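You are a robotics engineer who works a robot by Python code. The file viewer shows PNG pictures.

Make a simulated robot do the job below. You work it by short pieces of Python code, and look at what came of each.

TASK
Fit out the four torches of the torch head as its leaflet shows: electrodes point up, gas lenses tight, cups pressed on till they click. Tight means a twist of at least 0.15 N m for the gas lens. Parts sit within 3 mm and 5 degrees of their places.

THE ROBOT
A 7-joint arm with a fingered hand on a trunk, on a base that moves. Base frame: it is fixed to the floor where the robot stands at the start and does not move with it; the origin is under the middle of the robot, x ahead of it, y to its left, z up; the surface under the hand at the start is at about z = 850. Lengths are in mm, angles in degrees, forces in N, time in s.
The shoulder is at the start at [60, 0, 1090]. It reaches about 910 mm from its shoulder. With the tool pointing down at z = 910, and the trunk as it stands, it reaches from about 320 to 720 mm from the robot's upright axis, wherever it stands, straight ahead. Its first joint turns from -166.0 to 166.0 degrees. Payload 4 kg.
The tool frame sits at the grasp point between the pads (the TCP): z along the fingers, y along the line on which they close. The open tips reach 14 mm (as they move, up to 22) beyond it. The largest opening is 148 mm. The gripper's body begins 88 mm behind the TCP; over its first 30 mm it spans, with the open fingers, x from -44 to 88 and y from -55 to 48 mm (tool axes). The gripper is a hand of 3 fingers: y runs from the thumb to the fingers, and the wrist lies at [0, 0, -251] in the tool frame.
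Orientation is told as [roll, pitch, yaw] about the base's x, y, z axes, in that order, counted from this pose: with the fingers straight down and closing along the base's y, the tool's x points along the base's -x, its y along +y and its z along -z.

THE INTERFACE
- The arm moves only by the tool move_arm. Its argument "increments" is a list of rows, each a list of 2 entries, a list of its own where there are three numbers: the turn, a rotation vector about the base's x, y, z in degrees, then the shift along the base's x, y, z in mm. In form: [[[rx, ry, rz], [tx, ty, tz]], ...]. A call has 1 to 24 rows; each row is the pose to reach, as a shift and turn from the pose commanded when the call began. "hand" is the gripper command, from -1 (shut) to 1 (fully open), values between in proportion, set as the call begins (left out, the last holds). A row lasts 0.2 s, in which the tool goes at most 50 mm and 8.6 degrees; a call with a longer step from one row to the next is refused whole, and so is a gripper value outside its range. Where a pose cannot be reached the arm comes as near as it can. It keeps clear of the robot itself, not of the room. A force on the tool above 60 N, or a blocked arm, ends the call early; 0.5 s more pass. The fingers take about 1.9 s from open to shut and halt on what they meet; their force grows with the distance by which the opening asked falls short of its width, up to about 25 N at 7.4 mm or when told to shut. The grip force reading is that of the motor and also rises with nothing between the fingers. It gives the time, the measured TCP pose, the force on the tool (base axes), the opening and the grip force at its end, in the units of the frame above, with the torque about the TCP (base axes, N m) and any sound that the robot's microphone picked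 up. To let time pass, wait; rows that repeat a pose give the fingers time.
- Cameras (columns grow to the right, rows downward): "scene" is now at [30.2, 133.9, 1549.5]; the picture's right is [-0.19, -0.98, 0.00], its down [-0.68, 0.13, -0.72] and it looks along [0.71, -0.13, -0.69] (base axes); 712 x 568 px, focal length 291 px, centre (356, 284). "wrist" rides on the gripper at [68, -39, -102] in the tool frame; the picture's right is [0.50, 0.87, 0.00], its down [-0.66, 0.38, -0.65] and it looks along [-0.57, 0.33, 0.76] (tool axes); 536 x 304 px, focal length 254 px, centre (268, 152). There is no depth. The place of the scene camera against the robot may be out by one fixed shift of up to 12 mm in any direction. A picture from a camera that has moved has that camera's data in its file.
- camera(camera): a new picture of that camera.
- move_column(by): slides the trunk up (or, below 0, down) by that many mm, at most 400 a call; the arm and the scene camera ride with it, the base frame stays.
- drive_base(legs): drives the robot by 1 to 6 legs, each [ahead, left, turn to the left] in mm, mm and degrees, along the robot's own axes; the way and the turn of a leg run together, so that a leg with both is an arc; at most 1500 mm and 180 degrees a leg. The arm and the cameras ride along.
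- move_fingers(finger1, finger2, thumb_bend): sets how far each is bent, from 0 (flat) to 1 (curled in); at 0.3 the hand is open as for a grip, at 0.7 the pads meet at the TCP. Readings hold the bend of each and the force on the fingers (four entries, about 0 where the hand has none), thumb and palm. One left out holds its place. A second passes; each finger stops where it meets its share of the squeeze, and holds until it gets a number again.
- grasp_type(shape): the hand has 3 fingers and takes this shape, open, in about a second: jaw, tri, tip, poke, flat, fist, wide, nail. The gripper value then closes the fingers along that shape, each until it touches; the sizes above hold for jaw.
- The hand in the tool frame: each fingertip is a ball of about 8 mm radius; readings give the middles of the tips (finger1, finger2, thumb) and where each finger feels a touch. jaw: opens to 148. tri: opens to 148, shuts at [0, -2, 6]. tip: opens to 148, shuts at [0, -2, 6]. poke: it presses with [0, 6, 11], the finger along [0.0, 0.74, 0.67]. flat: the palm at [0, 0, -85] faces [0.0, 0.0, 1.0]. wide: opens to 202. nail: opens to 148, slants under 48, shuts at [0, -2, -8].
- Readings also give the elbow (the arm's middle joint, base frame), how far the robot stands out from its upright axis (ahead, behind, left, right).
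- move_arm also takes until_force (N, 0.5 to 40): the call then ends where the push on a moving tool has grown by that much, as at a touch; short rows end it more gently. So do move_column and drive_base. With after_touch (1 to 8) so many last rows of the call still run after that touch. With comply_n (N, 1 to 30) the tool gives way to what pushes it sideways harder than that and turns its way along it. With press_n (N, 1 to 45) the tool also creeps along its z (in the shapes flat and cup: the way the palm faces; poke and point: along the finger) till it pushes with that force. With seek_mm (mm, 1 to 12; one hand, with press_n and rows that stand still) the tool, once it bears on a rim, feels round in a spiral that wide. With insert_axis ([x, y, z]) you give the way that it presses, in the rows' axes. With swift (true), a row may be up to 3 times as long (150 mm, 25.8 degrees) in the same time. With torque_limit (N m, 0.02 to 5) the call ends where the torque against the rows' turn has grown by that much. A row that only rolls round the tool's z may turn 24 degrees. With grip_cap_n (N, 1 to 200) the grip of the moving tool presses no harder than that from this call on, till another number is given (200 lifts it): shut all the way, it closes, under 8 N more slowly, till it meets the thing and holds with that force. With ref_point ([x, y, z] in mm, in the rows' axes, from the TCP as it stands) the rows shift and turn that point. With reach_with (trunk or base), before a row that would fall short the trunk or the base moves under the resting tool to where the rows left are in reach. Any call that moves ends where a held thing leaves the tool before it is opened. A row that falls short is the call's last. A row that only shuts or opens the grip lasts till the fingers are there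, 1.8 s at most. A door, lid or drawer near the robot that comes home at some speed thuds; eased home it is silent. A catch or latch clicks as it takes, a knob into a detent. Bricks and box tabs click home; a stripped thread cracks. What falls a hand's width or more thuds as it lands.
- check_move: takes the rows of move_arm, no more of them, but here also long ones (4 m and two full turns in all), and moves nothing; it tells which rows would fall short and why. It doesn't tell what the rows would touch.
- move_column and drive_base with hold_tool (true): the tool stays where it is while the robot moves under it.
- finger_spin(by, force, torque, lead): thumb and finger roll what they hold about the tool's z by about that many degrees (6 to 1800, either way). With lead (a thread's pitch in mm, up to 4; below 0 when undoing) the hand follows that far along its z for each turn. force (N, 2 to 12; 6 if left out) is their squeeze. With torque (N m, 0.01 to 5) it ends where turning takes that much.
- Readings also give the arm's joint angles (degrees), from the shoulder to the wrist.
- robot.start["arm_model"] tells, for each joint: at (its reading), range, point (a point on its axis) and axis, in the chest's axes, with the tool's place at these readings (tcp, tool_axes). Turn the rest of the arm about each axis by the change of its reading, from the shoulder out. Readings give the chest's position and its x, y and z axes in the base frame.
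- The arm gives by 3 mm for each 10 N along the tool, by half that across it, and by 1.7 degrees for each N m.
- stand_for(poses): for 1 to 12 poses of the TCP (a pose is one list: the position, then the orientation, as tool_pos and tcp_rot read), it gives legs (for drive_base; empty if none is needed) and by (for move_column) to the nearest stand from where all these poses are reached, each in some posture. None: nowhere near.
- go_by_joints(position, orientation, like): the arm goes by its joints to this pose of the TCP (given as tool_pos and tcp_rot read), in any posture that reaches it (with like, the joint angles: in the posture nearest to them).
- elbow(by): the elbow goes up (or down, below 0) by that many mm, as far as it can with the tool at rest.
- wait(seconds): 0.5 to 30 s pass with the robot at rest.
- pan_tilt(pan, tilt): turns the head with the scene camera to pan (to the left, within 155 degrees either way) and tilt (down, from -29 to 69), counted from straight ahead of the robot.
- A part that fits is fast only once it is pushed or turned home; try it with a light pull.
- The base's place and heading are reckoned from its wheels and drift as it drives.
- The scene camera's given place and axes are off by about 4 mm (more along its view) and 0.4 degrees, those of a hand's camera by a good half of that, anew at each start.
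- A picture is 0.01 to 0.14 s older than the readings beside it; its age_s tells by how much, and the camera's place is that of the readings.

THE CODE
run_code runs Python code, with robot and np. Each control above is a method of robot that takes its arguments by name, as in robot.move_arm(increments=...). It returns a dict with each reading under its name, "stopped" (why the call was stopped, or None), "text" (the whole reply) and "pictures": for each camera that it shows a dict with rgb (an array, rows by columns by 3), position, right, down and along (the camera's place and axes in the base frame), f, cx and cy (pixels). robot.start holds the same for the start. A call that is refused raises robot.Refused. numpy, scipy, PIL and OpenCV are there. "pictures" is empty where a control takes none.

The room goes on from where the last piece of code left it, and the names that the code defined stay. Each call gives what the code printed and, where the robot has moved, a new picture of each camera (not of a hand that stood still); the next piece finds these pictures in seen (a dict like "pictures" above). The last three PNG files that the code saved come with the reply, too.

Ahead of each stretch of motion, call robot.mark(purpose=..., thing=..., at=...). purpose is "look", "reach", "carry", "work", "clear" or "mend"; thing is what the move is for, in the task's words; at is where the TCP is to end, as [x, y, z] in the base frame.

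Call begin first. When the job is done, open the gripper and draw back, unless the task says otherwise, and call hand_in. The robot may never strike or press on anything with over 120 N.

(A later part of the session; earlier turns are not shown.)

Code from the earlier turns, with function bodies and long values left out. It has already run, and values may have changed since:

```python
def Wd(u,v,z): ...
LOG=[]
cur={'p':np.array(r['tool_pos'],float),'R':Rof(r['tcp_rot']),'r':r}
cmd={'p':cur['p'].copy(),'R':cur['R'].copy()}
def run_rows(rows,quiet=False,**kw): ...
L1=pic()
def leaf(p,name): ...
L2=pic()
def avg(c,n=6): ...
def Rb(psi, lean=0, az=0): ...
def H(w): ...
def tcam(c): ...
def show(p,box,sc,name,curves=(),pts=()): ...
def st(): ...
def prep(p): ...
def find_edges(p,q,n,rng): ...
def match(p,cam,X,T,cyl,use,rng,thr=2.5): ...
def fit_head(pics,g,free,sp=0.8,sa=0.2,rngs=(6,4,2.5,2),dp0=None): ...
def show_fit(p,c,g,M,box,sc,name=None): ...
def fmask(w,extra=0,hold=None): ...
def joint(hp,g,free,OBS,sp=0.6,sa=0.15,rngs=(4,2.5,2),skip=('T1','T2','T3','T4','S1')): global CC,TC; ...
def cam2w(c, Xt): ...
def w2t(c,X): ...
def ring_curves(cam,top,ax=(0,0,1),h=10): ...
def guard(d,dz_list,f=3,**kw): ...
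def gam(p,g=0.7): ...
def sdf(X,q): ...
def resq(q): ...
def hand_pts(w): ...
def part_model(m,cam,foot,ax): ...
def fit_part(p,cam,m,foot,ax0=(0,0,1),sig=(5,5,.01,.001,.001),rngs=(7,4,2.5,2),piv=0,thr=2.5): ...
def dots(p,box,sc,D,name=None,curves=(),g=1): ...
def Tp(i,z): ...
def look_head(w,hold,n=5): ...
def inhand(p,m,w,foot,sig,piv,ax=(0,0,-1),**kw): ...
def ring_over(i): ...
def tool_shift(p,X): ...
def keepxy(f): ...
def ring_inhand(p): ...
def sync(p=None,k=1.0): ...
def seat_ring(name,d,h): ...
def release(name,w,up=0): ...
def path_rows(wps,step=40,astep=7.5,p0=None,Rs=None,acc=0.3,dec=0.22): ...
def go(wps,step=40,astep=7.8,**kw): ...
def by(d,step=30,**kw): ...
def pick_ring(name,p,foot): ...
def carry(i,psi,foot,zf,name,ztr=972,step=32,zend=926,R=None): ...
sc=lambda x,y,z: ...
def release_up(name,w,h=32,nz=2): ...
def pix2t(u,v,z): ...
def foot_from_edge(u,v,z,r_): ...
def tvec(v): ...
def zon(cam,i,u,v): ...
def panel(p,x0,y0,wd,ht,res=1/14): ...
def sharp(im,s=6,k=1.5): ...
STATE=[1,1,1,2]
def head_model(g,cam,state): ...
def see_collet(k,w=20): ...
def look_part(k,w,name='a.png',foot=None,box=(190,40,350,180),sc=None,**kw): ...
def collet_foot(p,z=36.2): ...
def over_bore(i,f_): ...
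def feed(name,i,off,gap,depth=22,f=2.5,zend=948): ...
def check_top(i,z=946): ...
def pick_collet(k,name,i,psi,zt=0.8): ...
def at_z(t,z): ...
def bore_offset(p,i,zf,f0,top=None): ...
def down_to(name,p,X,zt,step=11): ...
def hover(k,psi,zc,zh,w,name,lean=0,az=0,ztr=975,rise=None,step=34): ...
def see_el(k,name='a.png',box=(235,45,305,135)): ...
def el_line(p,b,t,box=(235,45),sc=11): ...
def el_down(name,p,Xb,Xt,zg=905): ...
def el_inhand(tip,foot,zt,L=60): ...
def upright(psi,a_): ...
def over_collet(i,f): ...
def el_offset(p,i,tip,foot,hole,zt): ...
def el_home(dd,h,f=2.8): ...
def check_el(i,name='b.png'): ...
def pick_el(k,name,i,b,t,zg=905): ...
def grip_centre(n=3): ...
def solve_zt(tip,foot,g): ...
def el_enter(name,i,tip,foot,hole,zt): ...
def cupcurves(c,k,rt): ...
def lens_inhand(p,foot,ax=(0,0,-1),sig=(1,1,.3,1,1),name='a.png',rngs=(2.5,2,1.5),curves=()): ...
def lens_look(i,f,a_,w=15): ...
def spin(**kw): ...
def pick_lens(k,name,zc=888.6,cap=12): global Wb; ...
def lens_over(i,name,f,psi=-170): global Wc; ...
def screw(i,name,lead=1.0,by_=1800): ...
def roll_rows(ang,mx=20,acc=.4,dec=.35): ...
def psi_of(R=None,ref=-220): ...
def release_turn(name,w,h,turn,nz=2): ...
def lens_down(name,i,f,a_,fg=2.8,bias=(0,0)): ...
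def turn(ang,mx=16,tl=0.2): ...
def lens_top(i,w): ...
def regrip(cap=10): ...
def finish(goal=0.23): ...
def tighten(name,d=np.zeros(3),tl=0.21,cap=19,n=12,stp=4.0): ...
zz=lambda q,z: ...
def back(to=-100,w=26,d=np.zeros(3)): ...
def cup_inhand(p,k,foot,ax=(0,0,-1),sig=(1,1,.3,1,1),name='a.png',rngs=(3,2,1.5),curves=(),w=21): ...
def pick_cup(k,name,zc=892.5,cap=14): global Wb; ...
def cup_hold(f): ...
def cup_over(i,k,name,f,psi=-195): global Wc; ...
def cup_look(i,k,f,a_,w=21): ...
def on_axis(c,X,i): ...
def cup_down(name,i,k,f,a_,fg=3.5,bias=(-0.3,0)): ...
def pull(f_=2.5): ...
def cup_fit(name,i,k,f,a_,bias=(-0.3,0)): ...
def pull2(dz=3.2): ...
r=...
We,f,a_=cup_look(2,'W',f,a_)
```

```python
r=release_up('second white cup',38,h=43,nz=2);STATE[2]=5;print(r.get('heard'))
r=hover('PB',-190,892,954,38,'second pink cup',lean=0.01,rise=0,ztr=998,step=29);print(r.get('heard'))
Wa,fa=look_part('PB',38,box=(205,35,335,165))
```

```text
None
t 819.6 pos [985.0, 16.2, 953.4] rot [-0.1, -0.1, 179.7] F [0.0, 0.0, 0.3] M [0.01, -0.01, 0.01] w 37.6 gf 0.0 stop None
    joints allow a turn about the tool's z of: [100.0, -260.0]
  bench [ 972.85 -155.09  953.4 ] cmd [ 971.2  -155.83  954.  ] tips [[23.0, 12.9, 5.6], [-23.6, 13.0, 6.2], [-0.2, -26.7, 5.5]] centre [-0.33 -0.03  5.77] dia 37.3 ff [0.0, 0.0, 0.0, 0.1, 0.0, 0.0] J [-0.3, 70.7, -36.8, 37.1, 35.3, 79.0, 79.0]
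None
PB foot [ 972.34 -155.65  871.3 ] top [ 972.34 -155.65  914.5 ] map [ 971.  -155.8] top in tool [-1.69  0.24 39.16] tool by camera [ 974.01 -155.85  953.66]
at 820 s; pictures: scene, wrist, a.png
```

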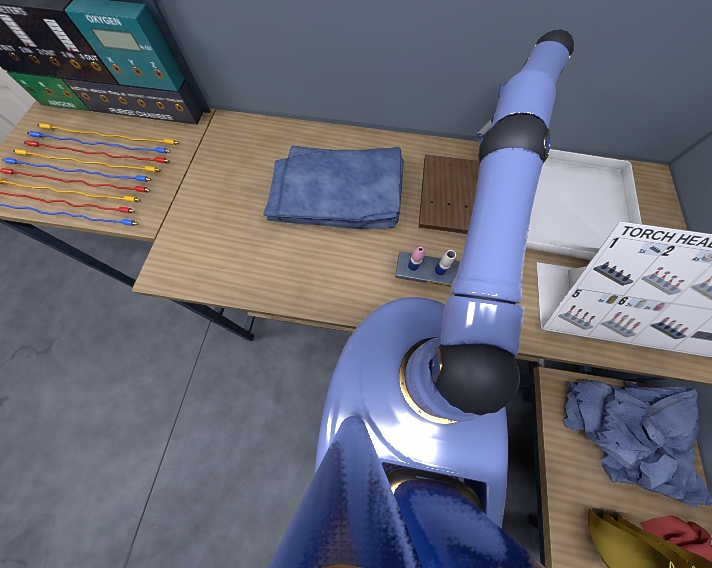

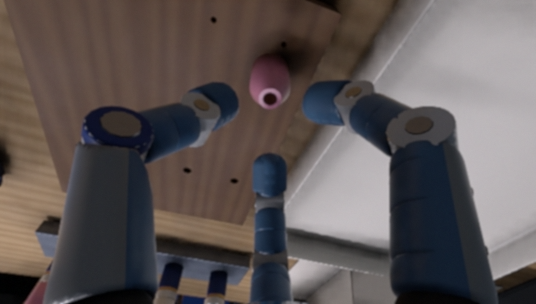

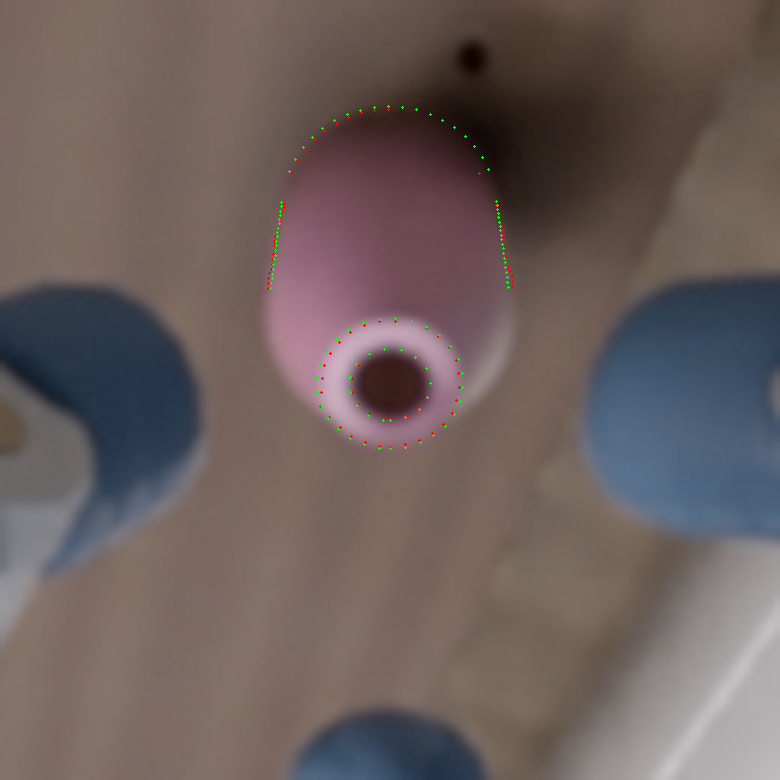

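```python
f,a_=pick_cup('PB','second pink cup')
assert np.abs(np.degrees(a_[:2])).max()<2 and np.abs(f[:2]).max()<2.5
f,a_=cup_over(3,'P','second pink cup',f)
```

```text
t 821.6 pos [983.7, 16.3, 896.3] rot [-0.1, -0.1, 179.7] F [-0.3, -0.5, 0.4] M [0.01, 0.01, -0.01] w 37.6 gf 0.2 stop None
    joints allow a turn about the tool's z of: [100.0, -260.0]
  bench [ 971.59 -154.77  896.3 ] cmd [ 969.67 -155.88  898.31] tips [[23.0, 12.9, 5.6], [-23.6, 13.0, 6.2], [-0.2, -26.7, 5.5]] centre [-0.33 -0.03  5.77] dia 37.3 ff [0.0, 0.0, 0.0, 0.1, 0.0, 0.0] J [-0.6, 74.4, -35.4, 39.7, 35.8, 72.9, 78.1]
t 822.9 pos [983.8, 16.2, 895.9] rot [-0.1, -0.1, 179.7] F [0.2, -0.9, 0.1] M [-0.01, 0.0, 0.01] w 22.0 gf 9.7 stop None
    mean force: [0.26, 0.11, 0.22]
    touch: [[12.6, 7.7, 4.5], [-11.9, 7.4, 5.7], [0.7, -13.2, 6.3]]
    joints allow a turn about the tool's z of: [100.0, -260.0]
  bench [ 971.67 -154.88  895.9 ] cmd [ 969.67 -155.88  898.31] tips [[17.4, 9.4, 4.8], [-16.1, 10.4, 4.6], [-0.2, -18.0, 5.4]] centre [0.38 0.98 4.93] dia 22.0 ff [11.9, 13.4, 0.1, 0.0, 12.3, 0.0] J [-0.6, 74.4, -35.4, 39.7, 35.8, 72.9, 78.1]
foot z in tool by readings 26.451941143763406 touch centre [0.47 0.63 5.5 ]
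foot [-1.12  2.15 27.73] top [ -1.17   2.28 -15.47] grip [-1.15  2.22  5.3 ] tilt [-0.06  0.17]
t 827.4 pos [647.9, -79.8, 1003.8] rot [0.2, -0.2, 174.8] F [0.6, -0.8, -0.6] M [-0.01, 0.02, 0.0] w 21.2 gf 9.9 stop None
    touch: [[11.8, 9.3, 5.0], [-11.9, 7.5, 5.7], [1.3, -11.1, 6.2]]
    joints allow a turn about the tool's z of: [160.0, -250.0]
  bench [ 624.2  -191.09 1003.8 ] cmd [ 623.06 -192.08 1005.73] tips [[17.4, 9.4, 4.8], [-16.4, 9.8, 6.6], [0.4, -15.6, 5.6]] centre [0.42 2.67 5.67] dia 20.5 ff [8.7, 10.0, 0.0, 0.0, 7.3, 0.0] J [-23.9, 16.2, -56.9, 130.7, 19.8, 42.1, 58.1]
head fit dp [ 0.74  0.52  0.62  0.19 -0.08 -0.06] n 165 tool [ 625.08 -191.25 1005.82]
foot [-0.35  2.8  27.73] top [ -1.42   2.93 -15.45] grip [-0.91  2.87  5.31] tilt [-1.42  0.16]
lens top in tool [-2.67  3.23 55.05] by readings [-1.93  2.46 54.44]
at 827 s; pictures: scene, wrist, a.png, b.png
```

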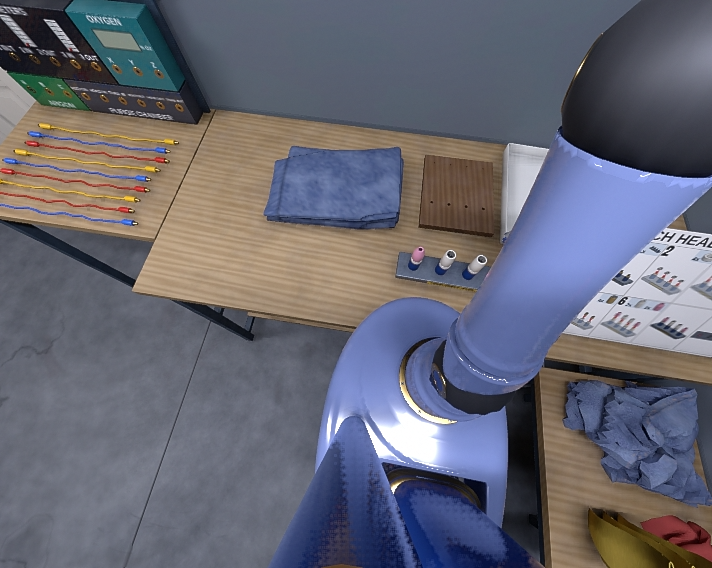

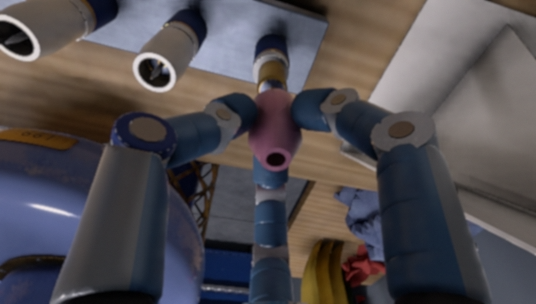

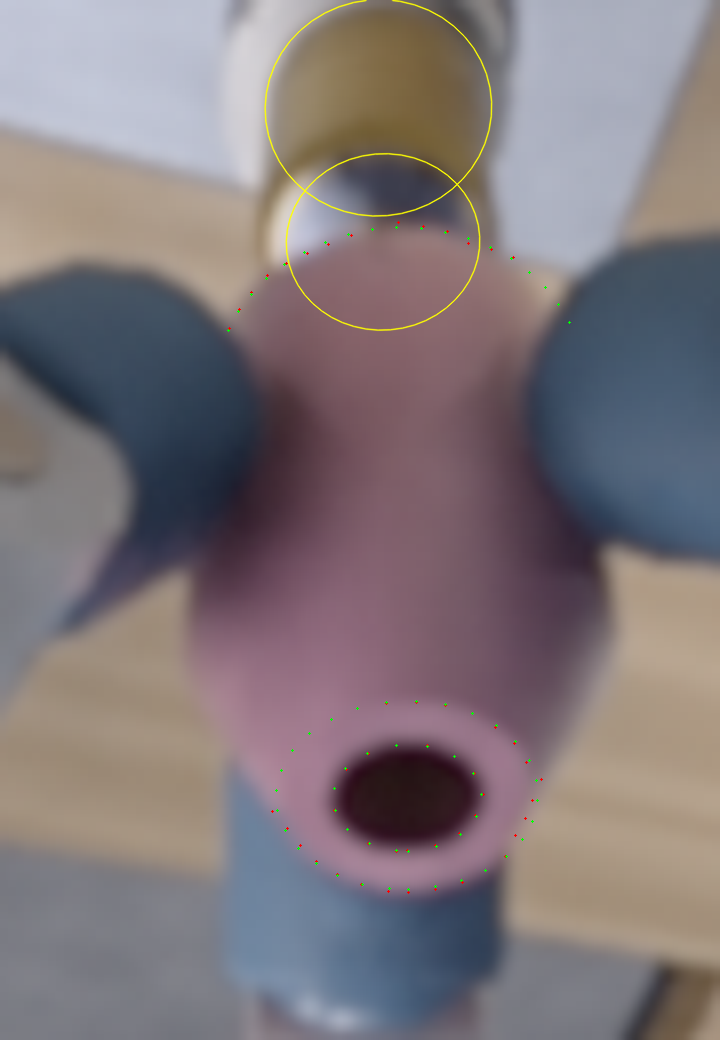

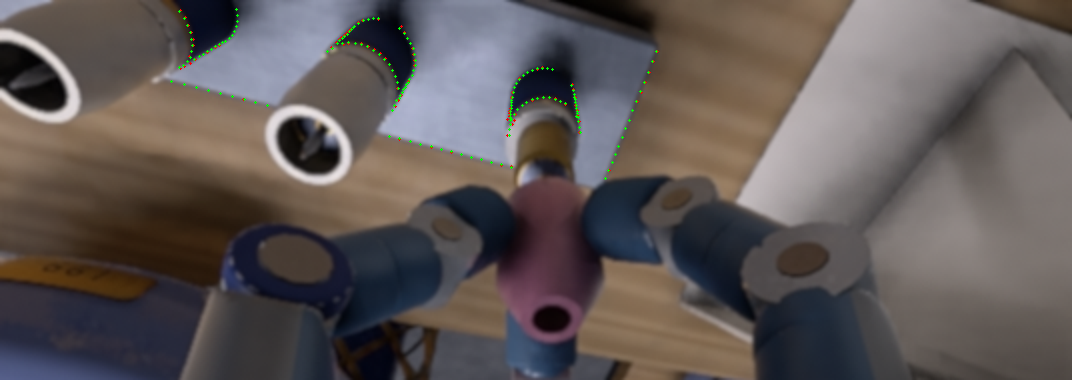

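```python
pull=lambda:pull2(2.4)
We,f,a_=cup_fit('second pink cup',3,'P',f,a_,bias=(0,0))
```

```text
shift [-2.3   0.04  0.  ] foot z 978.1037683268631
t 830.9 pos [644.5, -82.2, 950.3] rot [0.2, -0.2, 174.8] F [-0.8, -0.4, -0.8] M [0.0, -0.02, 0.01] w 21.9 gf 14.4 stop None
    touch: [[12.5, 9.2, 4.0], [-11.7, 7.8, 5.0], [0.1, -10.6, 5.1]]
    joints allow a turn about the tool's z of: [160.0, -310.0]
  bench [ 620.43 -192.87  950.3 ] cmd [ 620.76 -192.04  950.13] tips [[17.4, 9.4, 4.8], [-16.4, 10.7, 6.1], [0.5, -16.0, 5.3]] centre [0.21 2.52 5.4 ] dia 21.0 ff [13.2, 14.0, 0.1, 0.0, 10.0, 0.0] J [-13.9, 23.9, -47.1, 133.5, 31.6, 33.8, 47.4]
foot now about 922.6742699062225 None
t 833.5 pos [644.8, -81.2, 946.2] rot [0.2, -0.2, 174.8] F [-0.1, -0.8, 4.3] M [-0.07, -0.01, 0.0] w 22.5 gf 20.1 stop stopped in row 10: the force on the tool changed by as much as was asked; the commanded pose now lies on the row's line, as far along as the tool got
    touch: [[12.1, 7.9, 5.2], [-12.1, 8.0, 4.2], [0.3, -9.0, 5.2]]
    joints allow a turn about the tool's z of: [160.0, -310.0]
    heard: snap
    stopped in row 10: the force on the tool changed by as much as was asked; the commanded pose now lies on the row's line, as far along as the tool got
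heard snap
  bench [ 620.9  -191.93  946.2 ] cmd [ 620.76 -192.04  946.2 ] tips [[16.8, 8.9, 5.2], [-16.3, 9.8, 4.0], [-0.4, -15.2, 5.2]] centre [0.07 2.65 4.8 ] dia 19.7 ff [17.9, 19.2, 0.0, 0.0, 18.8, 0.0] J [-13.4, 24.4, -46.4, 133.6, 32.2, 33.3, 46.9]
pull mean force [0.15, -0.39, -1.11] dz 0.2999999999999545 heard None
head fit dp [ 0.07  1.32  0.97  0.28 -0.29 -0.13] n 150 tool [ 621.72 -191.55  948.82]
foot [-0.71  1.84 27.57] top [ -1.68   3.28 -15.6 ] grip [-1.21  2.58  5.32] tilt [-1.29  1.92]
foot at [ 620.56 -193.2   921.26] top at [ 619.23 -194.23  964.42] axis [ 621.42 -193.87    0.  ] top z on axis 966.7773874179333
at 835 s; pictures: scene, wrist, a.png
```

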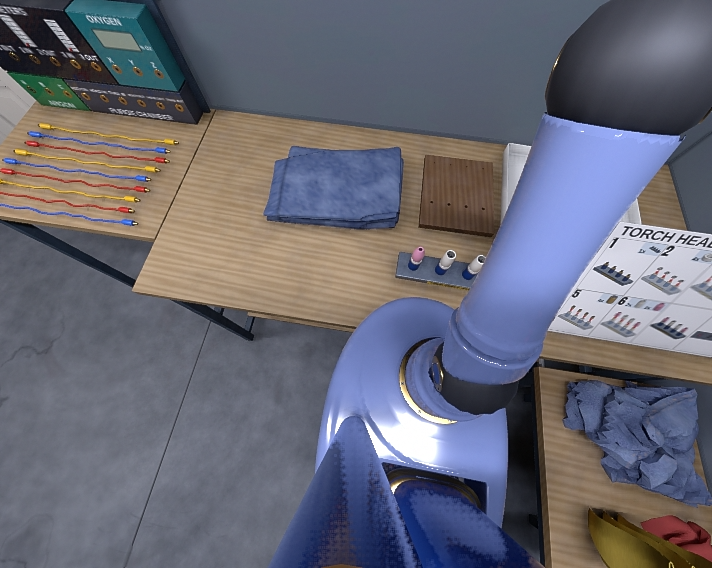

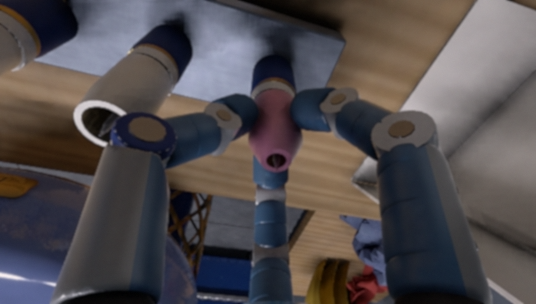

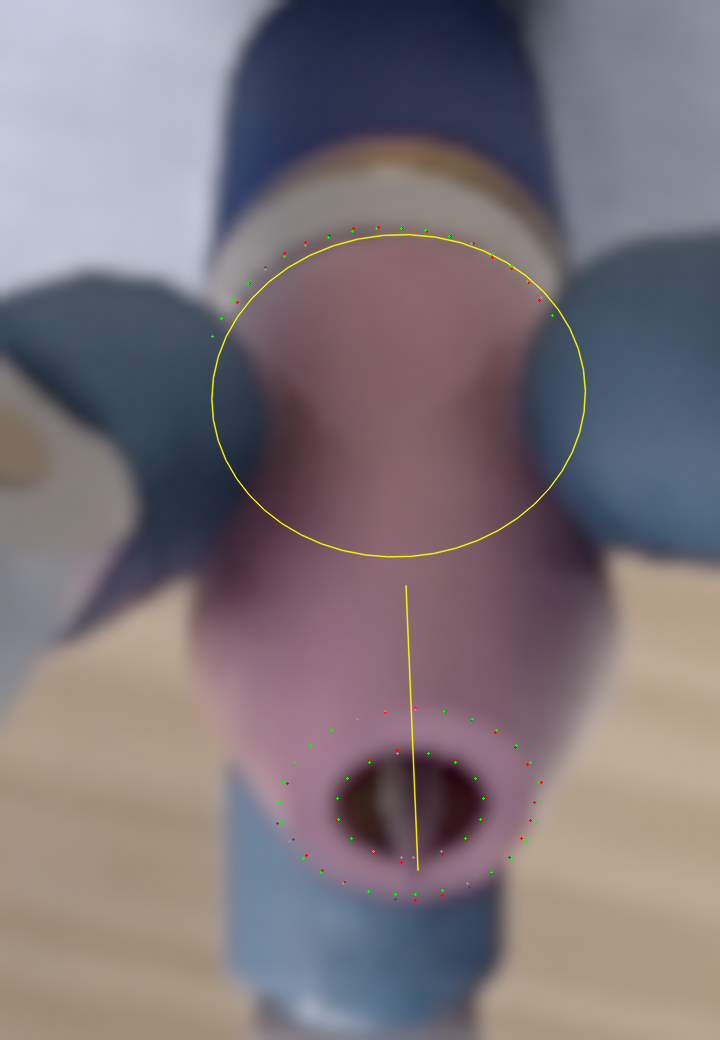

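```python
r=release_up('second pink cup',40,h=46,nz=2);STATE[3]=5;print(r.get('heard'))
R=Rb(-195);pg=Wd(715,-150,1065)
robot.mark(purpose="clear",thing='torch head',at=pg.tolist())
r=go([(cmd['p']+Wd(6,2,28),R),(pg,R)],step=26,hand=H(90));st();print(r.get('heard'))
s=avg('scene',8);w_=avg('wrist',6)
show(gam(s,.85),(385,225,530,305),8,'a.png')
show(gam(w_,.8),(0,0,536,304),2,'b.png')
print([(x['time'],x['heard']) for x in LOG if x.get('heard')])
```

```text
None
t 839.4 pos [731.0, -23.4, 1063.2] rot [0.5, -0.1, 174.9] F [0.6, -0.8, 0.1] M [-0.01, -0.01, -0.01] w 90.2 gf 0.1 stop None
    joints allow a turn about the tool's z of: [140.0, -260.0]
  bench [ 715.83 -149.98 1063.2 ] cmd [ 715. -150. 1065.] tips [[45.7, 25.8, 6.5], [-46.2, 26.9, 6.4], [-0.3, -53.1, 5.5]] centre [-0.57 -0.09  6.13] dia 90.0 ff [0.0, 0.0, 0.0, 0.0, 0.0, 0.0] J [-29.4, 20.2, -54.0, 112.5, 19.0, 56.9, 71.6]
None
[(764.2, 'snap'), (783.8, 'snap'), (805.0, 'snap'), (807.2, 'pop'), (811.1, 'snap'), (833.5, 'snap')]
at 839 s; pictures: scene, wrist, a.png, b.png
```

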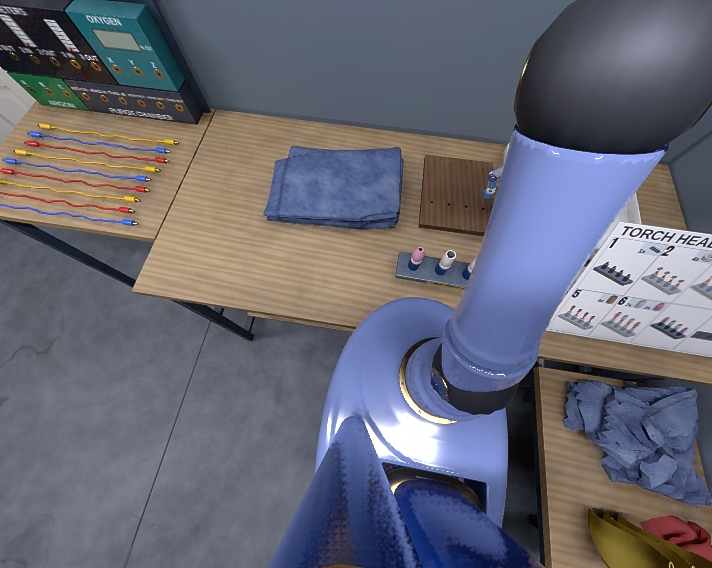

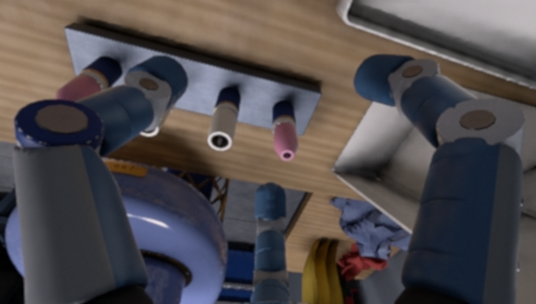

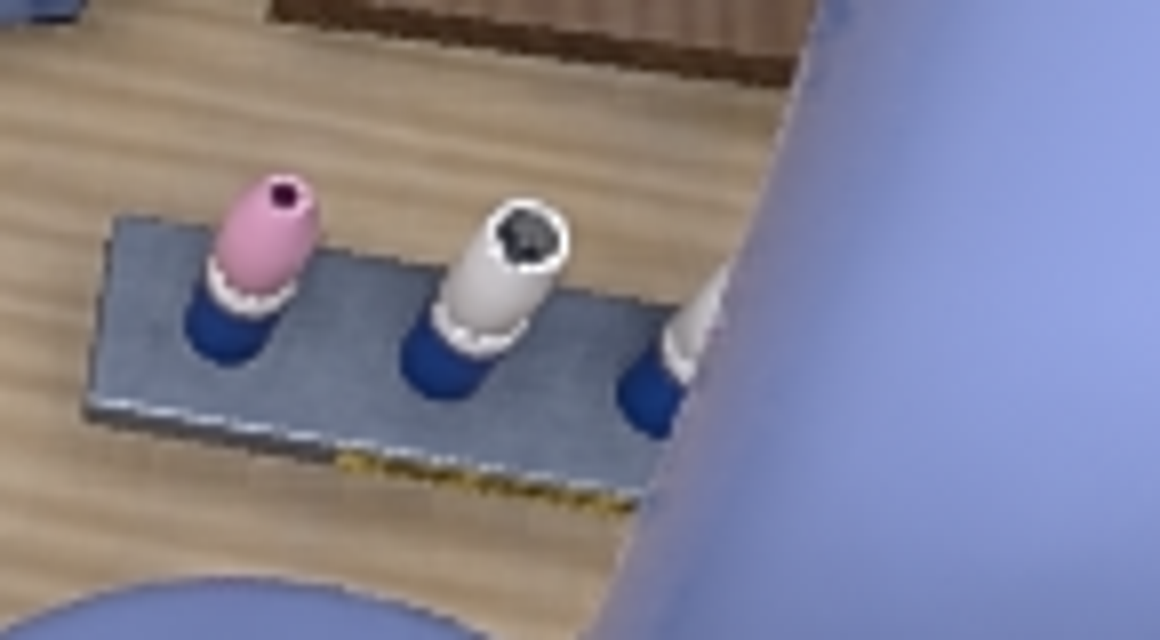

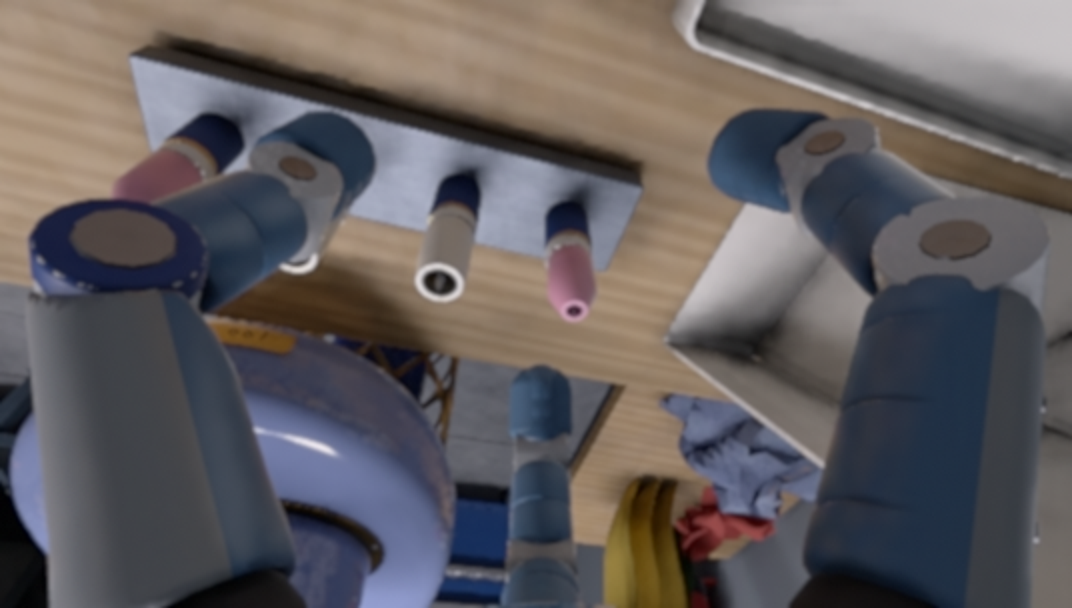

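```python
print(type(L1),type(L2))
leaf(L2,'a.png')
```

```text
<class 'dict'> <class 'dict'>
at 839 s; pictures: a.png
```

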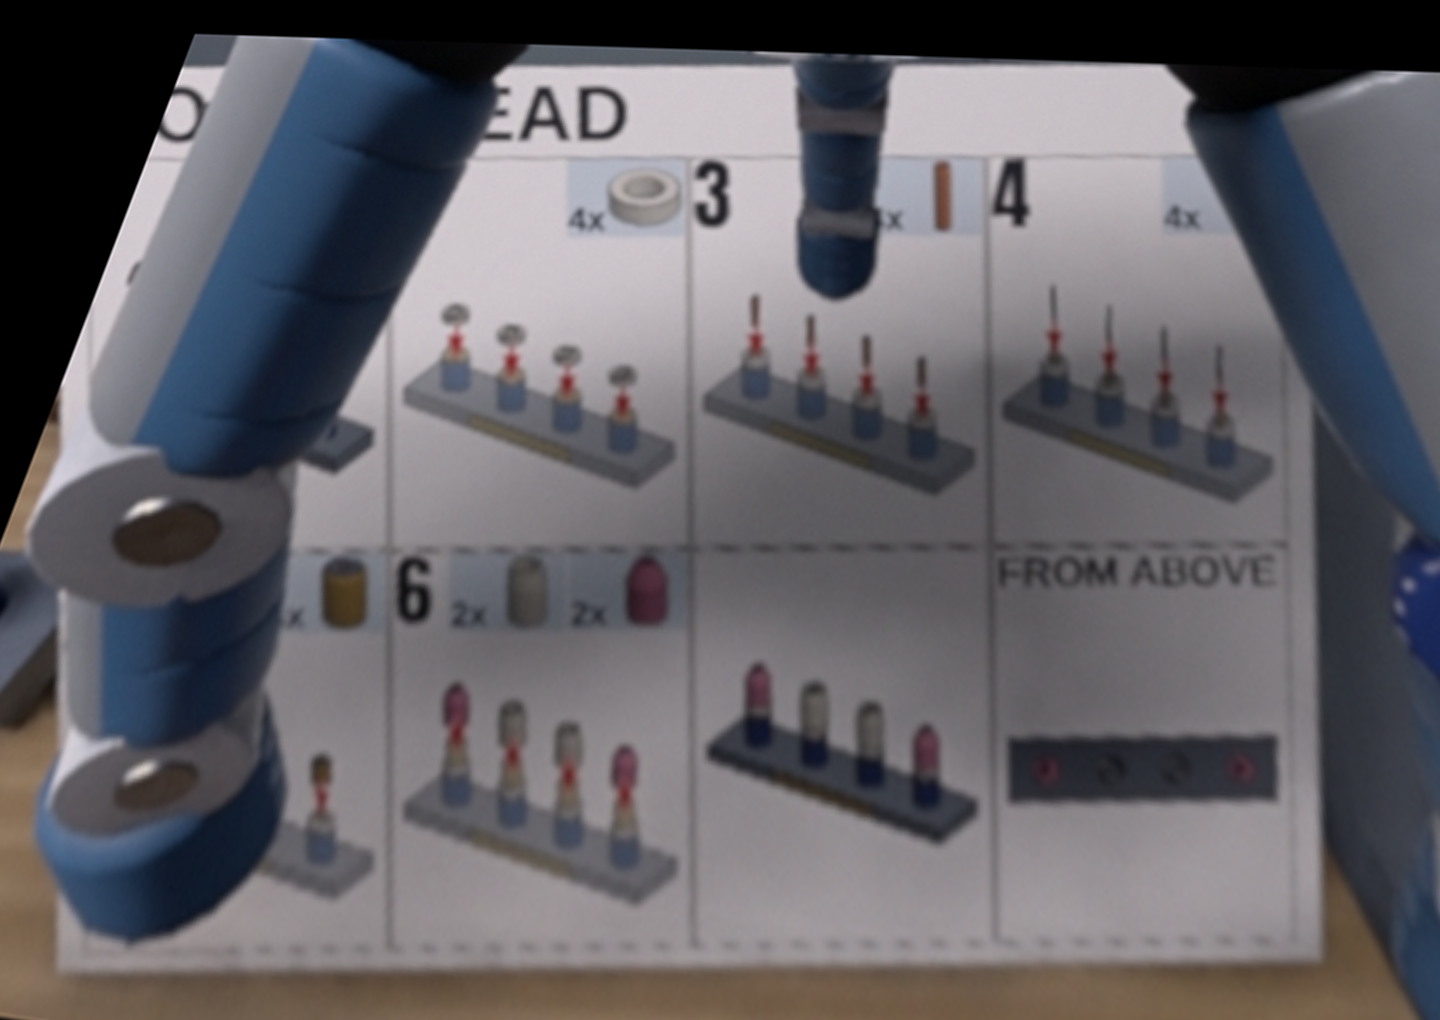

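Request:
hand_in()

```text
Handed in.
```

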